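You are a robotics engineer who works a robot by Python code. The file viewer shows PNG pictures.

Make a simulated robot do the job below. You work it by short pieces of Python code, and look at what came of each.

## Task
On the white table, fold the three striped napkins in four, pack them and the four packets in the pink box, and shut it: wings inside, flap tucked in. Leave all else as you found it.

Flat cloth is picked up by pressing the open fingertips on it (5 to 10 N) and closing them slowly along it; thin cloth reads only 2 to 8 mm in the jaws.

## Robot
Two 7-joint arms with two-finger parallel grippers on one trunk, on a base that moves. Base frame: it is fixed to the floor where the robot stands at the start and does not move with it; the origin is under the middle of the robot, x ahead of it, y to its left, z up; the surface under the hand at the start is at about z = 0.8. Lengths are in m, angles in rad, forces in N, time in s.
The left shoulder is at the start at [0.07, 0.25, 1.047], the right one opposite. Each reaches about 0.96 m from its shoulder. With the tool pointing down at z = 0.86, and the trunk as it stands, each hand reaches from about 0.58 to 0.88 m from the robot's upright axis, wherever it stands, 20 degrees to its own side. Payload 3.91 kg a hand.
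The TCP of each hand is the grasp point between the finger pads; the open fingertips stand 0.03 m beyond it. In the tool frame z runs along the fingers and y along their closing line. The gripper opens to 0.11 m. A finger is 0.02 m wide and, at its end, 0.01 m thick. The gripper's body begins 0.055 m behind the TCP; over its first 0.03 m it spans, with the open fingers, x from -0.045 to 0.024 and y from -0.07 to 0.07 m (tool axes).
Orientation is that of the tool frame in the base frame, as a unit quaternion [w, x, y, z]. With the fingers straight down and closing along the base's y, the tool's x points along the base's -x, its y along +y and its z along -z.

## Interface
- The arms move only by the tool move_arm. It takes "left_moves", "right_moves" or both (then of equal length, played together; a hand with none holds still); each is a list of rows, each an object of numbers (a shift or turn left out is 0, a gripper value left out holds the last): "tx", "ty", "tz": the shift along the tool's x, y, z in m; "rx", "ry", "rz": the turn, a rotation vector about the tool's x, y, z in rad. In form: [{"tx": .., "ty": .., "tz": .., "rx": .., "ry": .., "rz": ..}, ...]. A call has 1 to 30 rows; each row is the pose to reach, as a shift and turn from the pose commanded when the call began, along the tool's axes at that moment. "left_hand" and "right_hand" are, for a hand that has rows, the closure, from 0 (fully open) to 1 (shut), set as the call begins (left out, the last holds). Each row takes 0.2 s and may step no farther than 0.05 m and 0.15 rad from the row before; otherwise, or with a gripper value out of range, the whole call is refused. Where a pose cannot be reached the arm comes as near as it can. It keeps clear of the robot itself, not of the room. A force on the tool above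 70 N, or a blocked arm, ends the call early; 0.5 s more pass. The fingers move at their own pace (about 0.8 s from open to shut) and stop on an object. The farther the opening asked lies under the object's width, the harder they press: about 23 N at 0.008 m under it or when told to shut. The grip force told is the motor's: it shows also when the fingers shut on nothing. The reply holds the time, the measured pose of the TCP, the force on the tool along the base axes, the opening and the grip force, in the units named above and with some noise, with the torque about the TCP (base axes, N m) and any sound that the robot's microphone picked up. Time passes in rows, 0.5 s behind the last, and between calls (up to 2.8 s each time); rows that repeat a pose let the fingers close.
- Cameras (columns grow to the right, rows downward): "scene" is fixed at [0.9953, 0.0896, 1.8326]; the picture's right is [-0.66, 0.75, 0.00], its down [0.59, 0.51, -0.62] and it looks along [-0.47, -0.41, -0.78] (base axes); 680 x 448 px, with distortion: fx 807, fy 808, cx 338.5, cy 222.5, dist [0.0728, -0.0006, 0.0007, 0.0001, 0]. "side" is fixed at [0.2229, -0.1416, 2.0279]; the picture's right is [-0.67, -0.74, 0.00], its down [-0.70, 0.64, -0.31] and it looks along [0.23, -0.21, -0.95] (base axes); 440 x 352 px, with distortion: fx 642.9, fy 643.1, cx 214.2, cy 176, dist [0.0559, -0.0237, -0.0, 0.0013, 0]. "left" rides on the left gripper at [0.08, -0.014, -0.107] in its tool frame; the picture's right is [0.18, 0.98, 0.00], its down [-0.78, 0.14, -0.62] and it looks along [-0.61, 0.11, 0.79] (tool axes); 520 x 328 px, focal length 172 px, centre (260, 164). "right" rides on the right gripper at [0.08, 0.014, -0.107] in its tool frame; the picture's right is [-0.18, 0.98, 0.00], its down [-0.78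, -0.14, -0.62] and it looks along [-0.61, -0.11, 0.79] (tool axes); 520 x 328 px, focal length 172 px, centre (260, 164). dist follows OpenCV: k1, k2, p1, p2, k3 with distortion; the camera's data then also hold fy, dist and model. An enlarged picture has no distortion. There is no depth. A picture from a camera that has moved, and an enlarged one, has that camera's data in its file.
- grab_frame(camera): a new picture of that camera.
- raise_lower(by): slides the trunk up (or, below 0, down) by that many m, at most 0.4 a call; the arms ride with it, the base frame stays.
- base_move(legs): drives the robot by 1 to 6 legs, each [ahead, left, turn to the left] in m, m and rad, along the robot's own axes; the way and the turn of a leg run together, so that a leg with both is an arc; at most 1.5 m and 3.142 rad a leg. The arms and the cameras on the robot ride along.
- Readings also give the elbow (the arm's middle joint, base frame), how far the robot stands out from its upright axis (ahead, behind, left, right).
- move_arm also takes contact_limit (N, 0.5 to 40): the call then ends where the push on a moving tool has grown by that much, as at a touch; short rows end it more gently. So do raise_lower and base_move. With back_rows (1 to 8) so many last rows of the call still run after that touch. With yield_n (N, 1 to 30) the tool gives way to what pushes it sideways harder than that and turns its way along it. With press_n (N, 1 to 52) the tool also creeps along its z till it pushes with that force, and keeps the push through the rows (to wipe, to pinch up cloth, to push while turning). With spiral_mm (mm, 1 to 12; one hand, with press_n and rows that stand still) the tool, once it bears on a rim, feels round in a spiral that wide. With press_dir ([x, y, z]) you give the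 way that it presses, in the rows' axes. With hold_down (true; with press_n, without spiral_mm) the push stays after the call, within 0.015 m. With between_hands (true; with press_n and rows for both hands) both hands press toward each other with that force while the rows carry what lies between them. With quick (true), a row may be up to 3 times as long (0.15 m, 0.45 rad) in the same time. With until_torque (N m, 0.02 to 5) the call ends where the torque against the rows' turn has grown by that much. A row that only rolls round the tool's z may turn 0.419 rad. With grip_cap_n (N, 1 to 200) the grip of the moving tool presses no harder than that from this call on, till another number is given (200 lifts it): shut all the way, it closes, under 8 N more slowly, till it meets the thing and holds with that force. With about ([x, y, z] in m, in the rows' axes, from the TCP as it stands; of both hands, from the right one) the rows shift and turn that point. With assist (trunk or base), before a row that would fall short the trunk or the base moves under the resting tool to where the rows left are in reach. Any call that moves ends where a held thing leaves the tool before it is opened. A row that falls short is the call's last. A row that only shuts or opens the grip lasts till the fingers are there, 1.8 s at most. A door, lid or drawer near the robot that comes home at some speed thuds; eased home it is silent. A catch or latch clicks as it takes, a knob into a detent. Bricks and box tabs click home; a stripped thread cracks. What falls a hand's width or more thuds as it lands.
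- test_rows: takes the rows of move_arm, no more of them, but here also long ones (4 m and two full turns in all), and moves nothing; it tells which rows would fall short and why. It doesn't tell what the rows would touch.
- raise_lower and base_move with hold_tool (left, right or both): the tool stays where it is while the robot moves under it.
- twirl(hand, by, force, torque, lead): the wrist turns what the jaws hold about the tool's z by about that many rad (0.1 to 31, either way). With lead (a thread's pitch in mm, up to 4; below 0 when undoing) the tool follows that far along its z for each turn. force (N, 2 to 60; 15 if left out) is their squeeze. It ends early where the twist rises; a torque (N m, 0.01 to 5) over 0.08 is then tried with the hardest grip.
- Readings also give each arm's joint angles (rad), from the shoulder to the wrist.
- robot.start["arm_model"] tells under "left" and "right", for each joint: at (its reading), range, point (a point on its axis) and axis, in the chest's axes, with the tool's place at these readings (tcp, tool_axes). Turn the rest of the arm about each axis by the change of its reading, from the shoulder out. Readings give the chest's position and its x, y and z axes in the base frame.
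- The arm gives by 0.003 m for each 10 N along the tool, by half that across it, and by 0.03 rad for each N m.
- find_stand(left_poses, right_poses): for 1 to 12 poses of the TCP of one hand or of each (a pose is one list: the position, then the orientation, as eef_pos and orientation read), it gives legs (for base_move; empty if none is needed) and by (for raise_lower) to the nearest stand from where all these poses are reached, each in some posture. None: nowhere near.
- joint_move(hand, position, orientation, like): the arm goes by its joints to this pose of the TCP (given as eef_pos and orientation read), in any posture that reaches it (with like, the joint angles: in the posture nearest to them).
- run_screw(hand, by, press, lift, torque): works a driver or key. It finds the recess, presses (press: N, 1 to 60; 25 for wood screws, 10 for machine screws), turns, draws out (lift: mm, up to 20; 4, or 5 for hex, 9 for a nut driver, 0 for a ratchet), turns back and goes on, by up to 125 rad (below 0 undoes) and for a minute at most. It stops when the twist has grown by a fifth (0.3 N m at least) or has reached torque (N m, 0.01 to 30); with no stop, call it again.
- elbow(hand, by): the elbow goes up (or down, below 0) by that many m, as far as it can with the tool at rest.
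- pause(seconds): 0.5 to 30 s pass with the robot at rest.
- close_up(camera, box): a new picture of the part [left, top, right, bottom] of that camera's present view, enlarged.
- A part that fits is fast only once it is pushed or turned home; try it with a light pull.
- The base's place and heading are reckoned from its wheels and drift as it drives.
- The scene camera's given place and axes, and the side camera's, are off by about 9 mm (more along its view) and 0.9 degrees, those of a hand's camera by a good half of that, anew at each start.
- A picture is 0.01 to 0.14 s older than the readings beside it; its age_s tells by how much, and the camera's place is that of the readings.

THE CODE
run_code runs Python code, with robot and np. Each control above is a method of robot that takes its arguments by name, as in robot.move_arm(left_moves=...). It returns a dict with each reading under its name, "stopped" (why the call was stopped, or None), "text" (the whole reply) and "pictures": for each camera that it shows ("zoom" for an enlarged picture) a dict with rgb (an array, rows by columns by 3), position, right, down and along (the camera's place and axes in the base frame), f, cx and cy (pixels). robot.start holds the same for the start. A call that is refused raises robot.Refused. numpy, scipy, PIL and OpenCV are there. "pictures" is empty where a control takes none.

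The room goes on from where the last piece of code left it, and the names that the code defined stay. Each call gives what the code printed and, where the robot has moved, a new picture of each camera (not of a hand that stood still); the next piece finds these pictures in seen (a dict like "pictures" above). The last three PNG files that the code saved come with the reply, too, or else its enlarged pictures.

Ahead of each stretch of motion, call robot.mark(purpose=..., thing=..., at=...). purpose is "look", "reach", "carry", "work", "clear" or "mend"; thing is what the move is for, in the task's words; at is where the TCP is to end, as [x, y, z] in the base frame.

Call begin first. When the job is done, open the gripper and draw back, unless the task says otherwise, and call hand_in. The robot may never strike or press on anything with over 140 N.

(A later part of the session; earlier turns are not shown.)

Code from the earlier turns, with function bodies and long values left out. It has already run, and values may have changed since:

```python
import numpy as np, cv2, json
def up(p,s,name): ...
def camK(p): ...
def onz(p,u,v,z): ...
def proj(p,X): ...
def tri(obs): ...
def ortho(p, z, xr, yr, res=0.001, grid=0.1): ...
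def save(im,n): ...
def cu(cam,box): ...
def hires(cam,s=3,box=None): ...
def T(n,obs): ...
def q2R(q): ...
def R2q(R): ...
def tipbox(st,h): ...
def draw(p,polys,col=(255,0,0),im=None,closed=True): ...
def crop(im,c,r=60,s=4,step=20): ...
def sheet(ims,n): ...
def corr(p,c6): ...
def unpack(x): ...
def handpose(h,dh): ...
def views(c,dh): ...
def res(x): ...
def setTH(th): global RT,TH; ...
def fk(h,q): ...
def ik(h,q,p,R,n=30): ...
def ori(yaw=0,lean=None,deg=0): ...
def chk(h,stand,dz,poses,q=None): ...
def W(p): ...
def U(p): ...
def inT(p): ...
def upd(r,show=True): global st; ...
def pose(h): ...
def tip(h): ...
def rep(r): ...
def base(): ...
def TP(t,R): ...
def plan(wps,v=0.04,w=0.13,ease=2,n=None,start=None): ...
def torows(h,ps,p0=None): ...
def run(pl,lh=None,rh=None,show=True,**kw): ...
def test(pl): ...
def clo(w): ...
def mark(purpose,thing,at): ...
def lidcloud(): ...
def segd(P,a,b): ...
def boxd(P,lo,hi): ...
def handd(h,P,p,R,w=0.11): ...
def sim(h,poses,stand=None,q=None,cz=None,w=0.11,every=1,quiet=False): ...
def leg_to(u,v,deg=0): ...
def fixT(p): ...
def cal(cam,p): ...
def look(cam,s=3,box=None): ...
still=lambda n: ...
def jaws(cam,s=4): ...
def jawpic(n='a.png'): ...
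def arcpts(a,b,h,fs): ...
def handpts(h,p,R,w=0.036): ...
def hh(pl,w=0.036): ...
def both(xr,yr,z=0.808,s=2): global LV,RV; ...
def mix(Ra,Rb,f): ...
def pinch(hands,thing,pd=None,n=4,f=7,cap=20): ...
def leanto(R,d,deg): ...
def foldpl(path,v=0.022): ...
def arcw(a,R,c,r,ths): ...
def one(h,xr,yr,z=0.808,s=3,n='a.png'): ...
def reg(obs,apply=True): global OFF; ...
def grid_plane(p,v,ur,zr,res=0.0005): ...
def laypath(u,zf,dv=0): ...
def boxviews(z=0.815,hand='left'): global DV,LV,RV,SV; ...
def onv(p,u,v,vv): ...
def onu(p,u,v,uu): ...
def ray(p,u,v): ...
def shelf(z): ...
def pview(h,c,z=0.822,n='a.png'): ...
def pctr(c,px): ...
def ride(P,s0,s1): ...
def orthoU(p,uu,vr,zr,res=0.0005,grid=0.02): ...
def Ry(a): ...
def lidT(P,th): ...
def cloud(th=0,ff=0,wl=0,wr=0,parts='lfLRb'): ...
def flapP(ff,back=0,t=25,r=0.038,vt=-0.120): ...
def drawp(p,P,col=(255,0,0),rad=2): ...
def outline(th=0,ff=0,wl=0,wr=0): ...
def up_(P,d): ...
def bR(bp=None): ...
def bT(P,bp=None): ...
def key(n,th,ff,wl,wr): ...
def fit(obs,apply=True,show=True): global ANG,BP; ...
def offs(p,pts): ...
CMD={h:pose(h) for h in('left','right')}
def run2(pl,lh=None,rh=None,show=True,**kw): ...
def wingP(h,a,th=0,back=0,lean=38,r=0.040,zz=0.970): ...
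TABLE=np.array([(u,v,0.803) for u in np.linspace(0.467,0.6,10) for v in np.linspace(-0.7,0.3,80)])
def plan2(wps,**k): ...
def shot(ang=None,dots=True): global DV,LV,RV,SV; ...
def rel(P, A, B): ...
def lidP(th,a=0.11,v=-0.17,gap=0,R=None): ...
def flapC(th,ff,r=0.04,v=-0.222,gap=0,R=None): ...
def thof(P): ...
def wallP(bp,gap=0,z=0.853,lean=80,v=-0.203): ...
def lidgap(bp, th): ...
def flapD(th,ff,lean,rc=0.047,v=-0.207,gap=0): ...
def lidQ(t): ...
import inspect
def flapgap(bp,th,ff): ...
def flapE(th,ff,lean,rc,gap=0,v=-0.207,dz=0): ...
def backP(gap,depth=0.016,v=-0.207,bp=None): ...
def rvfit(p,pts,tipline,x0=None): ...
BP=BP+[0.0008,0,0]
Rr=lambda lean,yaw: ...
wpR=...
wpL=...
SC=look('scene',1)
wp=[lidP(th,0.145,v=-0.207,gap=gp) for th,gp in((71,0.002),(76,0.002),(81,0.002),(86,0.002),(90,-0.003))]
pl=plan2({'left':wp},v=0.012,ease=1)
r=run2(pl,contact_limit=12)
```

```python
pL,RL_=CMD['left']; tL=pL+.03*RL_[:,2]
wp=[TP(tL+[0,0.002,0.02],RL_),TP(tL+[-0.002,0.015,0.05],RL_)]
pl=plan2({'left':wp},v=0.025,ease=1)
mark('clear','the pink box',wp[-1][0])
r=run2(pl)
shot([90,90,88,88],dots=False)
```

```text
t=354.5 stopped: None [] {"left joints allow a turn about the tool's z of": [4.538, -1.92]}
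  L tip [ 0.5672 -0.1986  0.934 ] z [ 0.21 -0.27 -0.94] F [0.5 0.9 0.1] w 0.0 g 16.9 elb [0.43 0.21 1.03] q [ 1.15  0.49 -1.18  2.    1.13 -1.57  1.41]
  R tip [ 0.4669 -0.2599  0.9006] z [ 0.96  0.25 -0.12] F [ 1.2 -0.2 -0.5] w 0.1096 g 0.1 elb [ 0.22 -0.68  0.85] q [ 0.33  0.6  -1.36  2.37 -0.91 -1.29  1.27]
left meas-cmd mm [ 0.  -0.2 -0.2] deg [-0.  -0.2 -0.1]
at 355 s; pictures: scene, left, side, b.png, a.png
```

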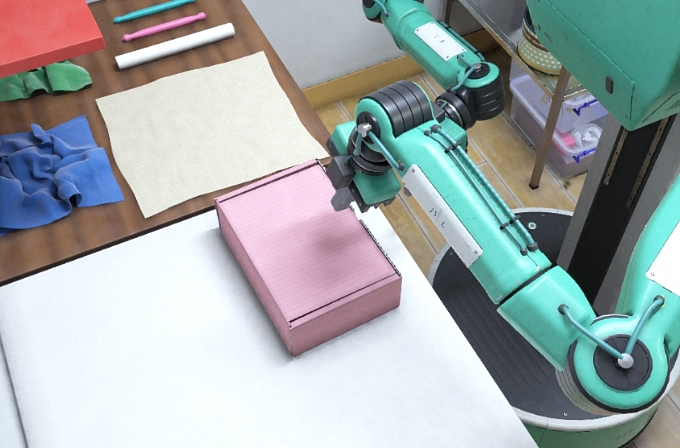

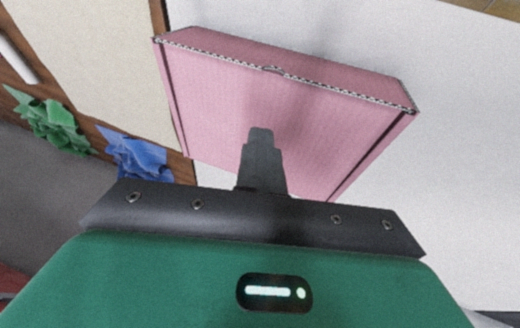

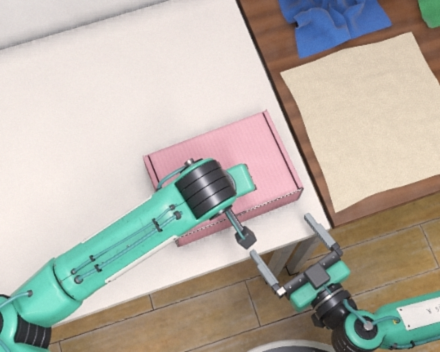

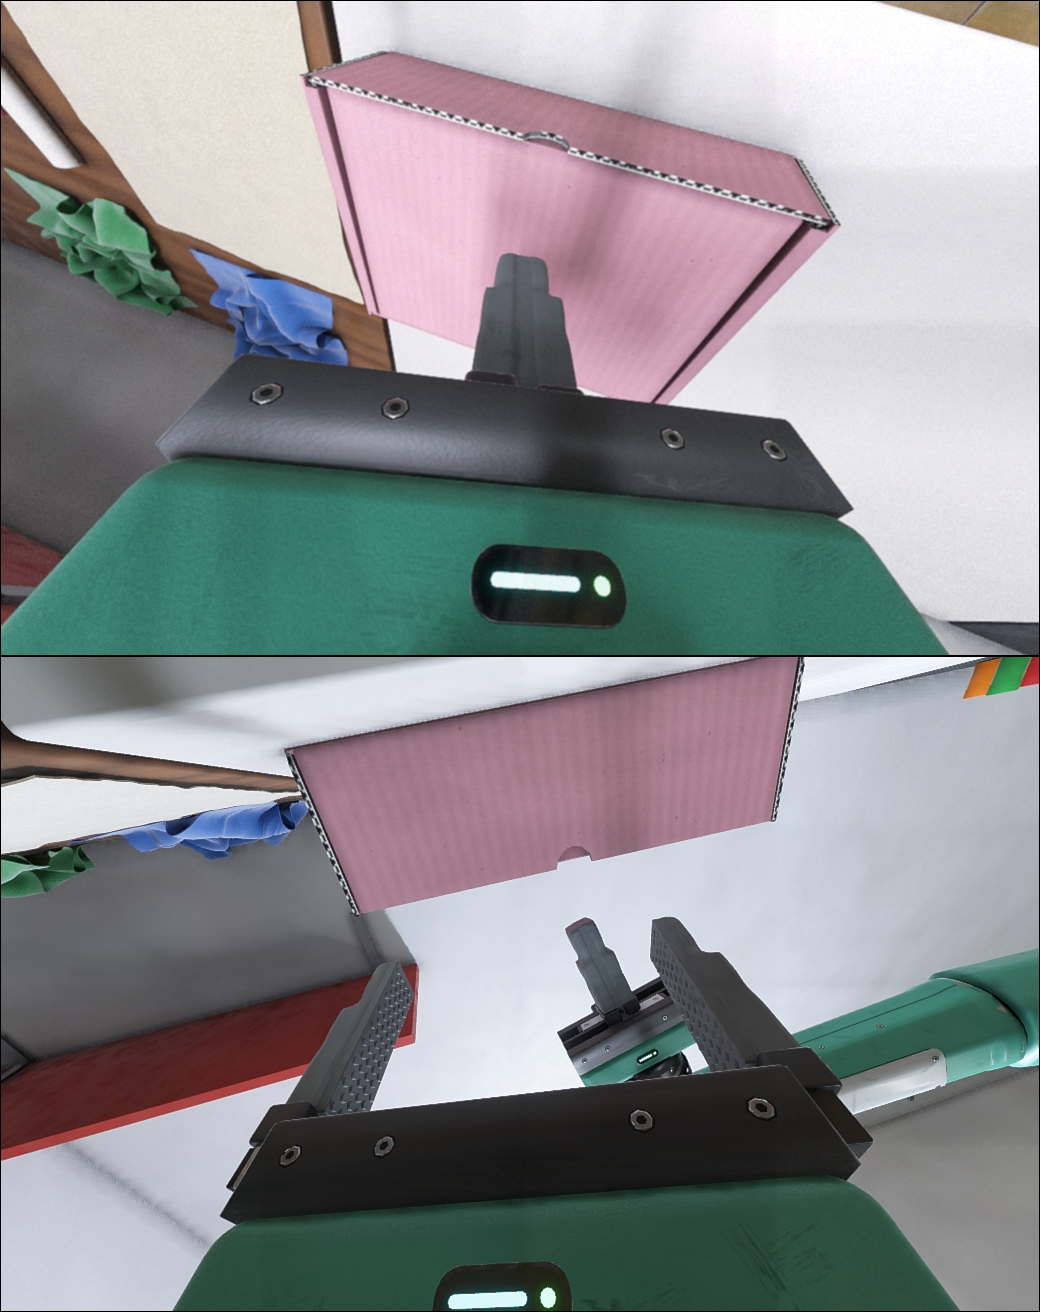

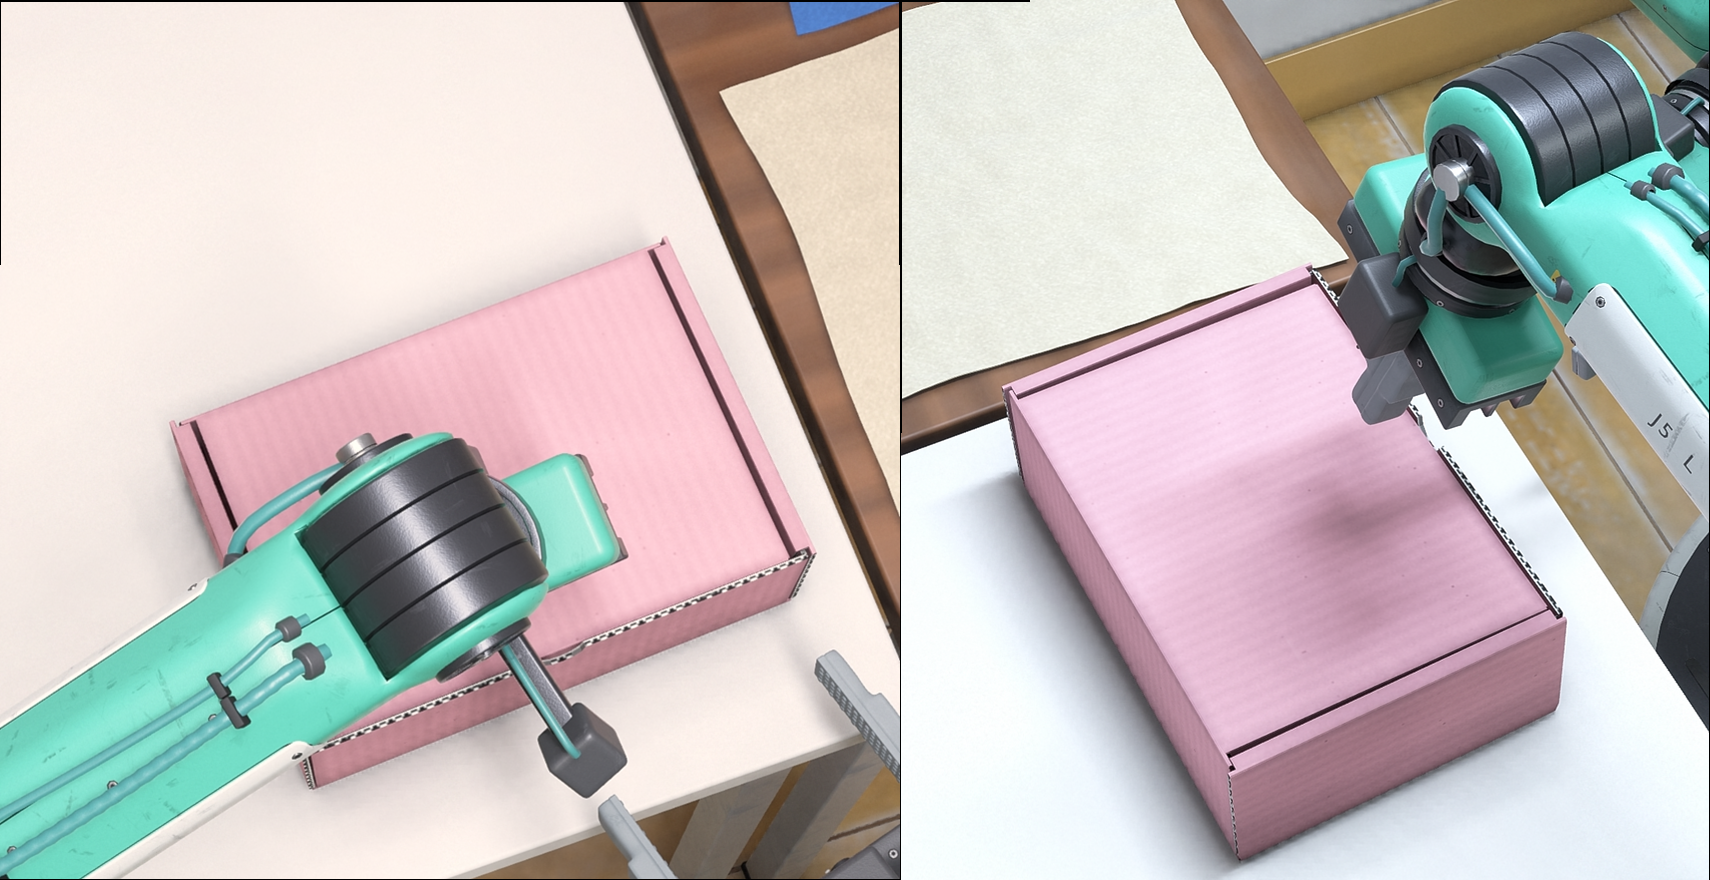

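```python
pL,RL_=CMD['left']; tL=pL+.03*RL_[:,2]
wp=[TP(tL+[-0.003,0.04,0.04],RL_),TP([0.55,0.03,1.01],RL_)]
pl=plan2({'left':wp},v=0.045,ease=1); test(pl)
OBST=np.vstack([bT(cloud(90,90,88,88)),TABLE]); sim('left',pl['left'],w=0.11,every=2)
mark('clear','the pink box',wp[-1][0])
r=run2(pl,lh=0)
a=robot.grab_frame(camera='scene')['pictures']['scene']['rgb']; b=robot.grab_frame(camera='side')['pictures']['side']['rgb']
s0=robot.start['pictures']
save(np.hstack([s0['scene']['rgb'],a]),'a.png'); save(np.hstack([s0['side']['rgb'],b]),'b.png')
DV=look('side',4,[100,50,325,270]); SV=look('scene',3,[180,70,450,364]); save(np.hstack([DV['rgb'],SV['rgb'][:880]]),'c.png')
```

```text
7 rows; every row is in reach
l [ 0.566 -0.185  0.951] err 0.000 arm 0.180 hand 0.049 [ 1.16  0.52 -1.15  2.02  1.17 -1.59  1.41] elb [0.44 0.22 1.04]
l [ 0.561 -0.114  0.99 ] err 0.000 arm 0.208 hand 0.093 [ 1.18  0.69 -1.05  2.1   1.31 -1.62  1.33] elb [0.41 0.27 1.06]
l [ 0.555 -0.032  1.007] err 0.000 arm 0.243 hand 0.131 [ 1.16  0.9  -0.97  2.14  1.42 -1.6   1.19] elb [0.35 0.34 1.08]
l [0.55 0.03 1.01] err 0.000 arm 0.284 hand 0.152 [ 1.12  1.06 -0.91  2.15  1.5  -1.56  1.05] elb [0.3  0.38 1.1 ]
t=356.5 stopped: None [] {"left joints allow a turn about the tool's z of": [4.014, -1.92]}
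  L tip [0.5503 0.0299 1.0089] z [ 0.21 -0.27 -0.94] F [0.8 1.  0. ] w 0.1096 g 0.0 elb [0.3  0.37 1.1 ] q [ 1.12  1.06 -0.91  2.14  1.49 -1.56  1.05]
  R tip [ 0.4678 -0.2596  0.9003] z [ 0.96  0.24 -0.12] F [ 1.3 -0.2 -0.6] w 0.1096 g 0.1 elb [ 0.22 -0.68  0.85] q [ 0.33  0.6  -1.36  2.37 -0.9  -1.29  1.27]
left meas-cmd mm [ 0.2 -0.1 -1.1] deg [-0.  -0.2 -0.1]
at 357 s; pictures: scene, left, side, a.png, b.png, c.png
```

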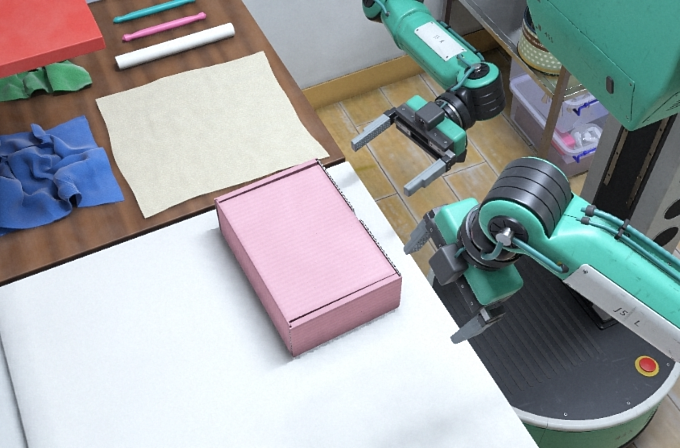

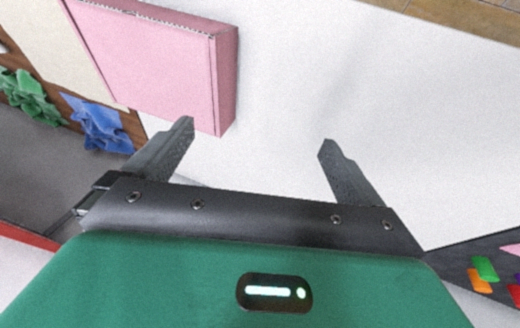

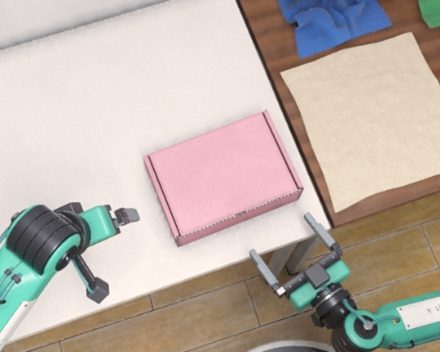

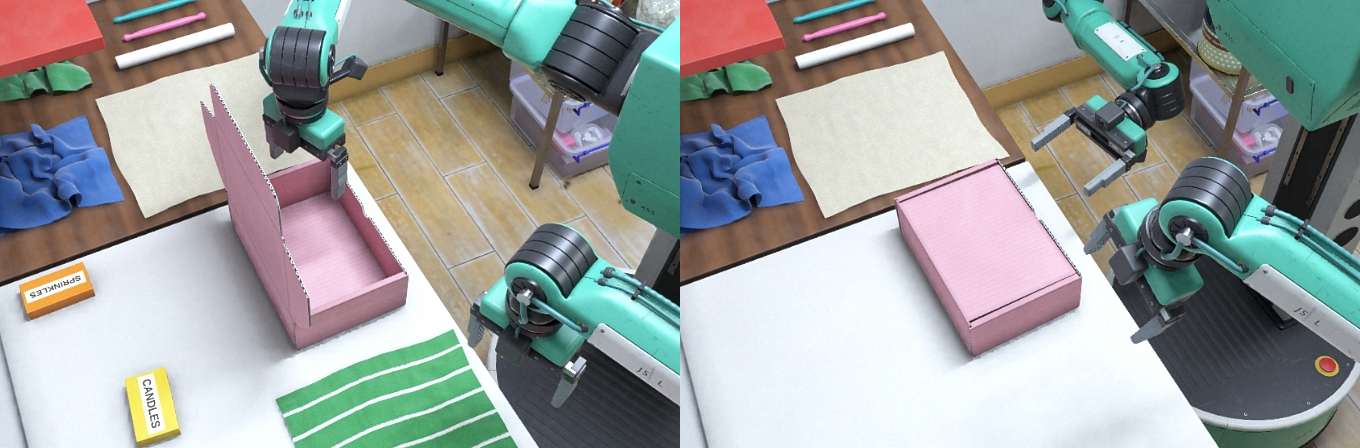

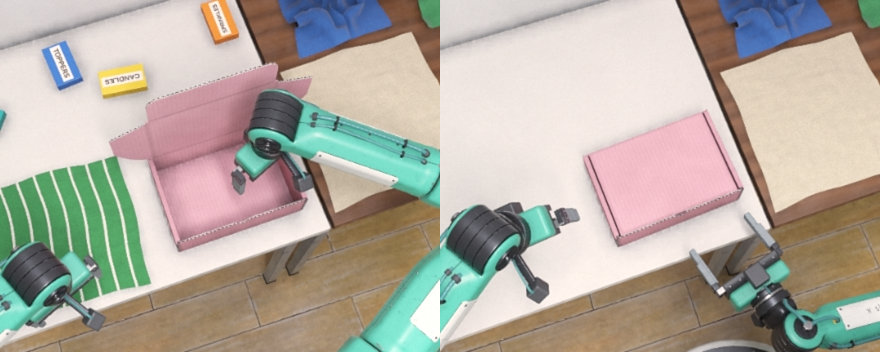

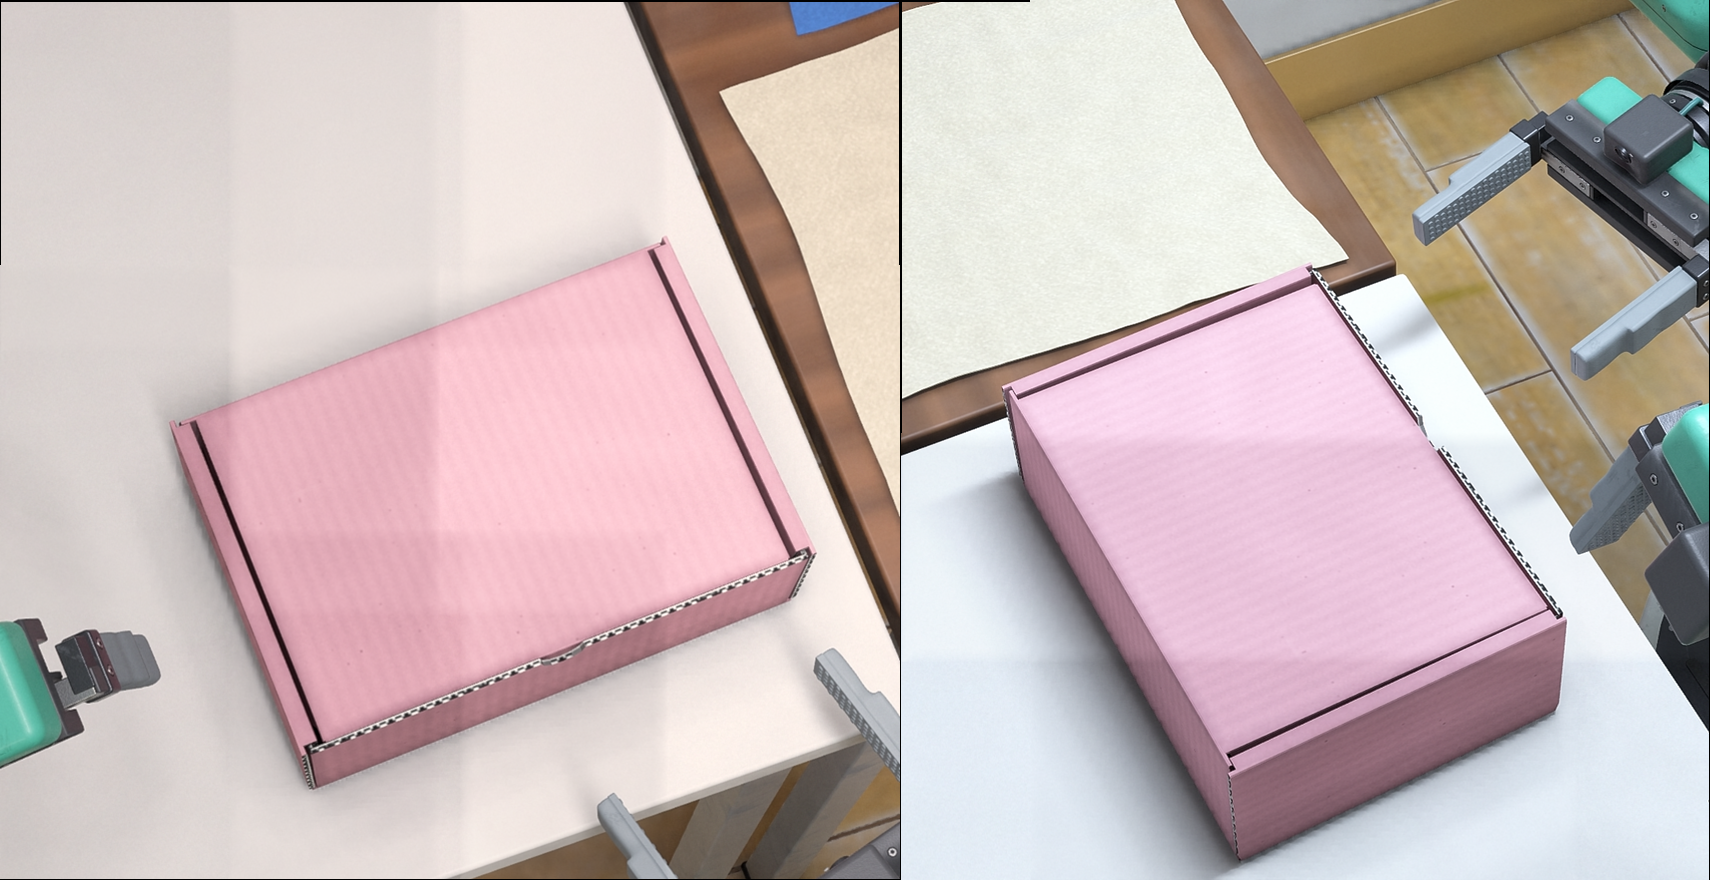

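Request:
hand_in()

```text
Handed in.
```

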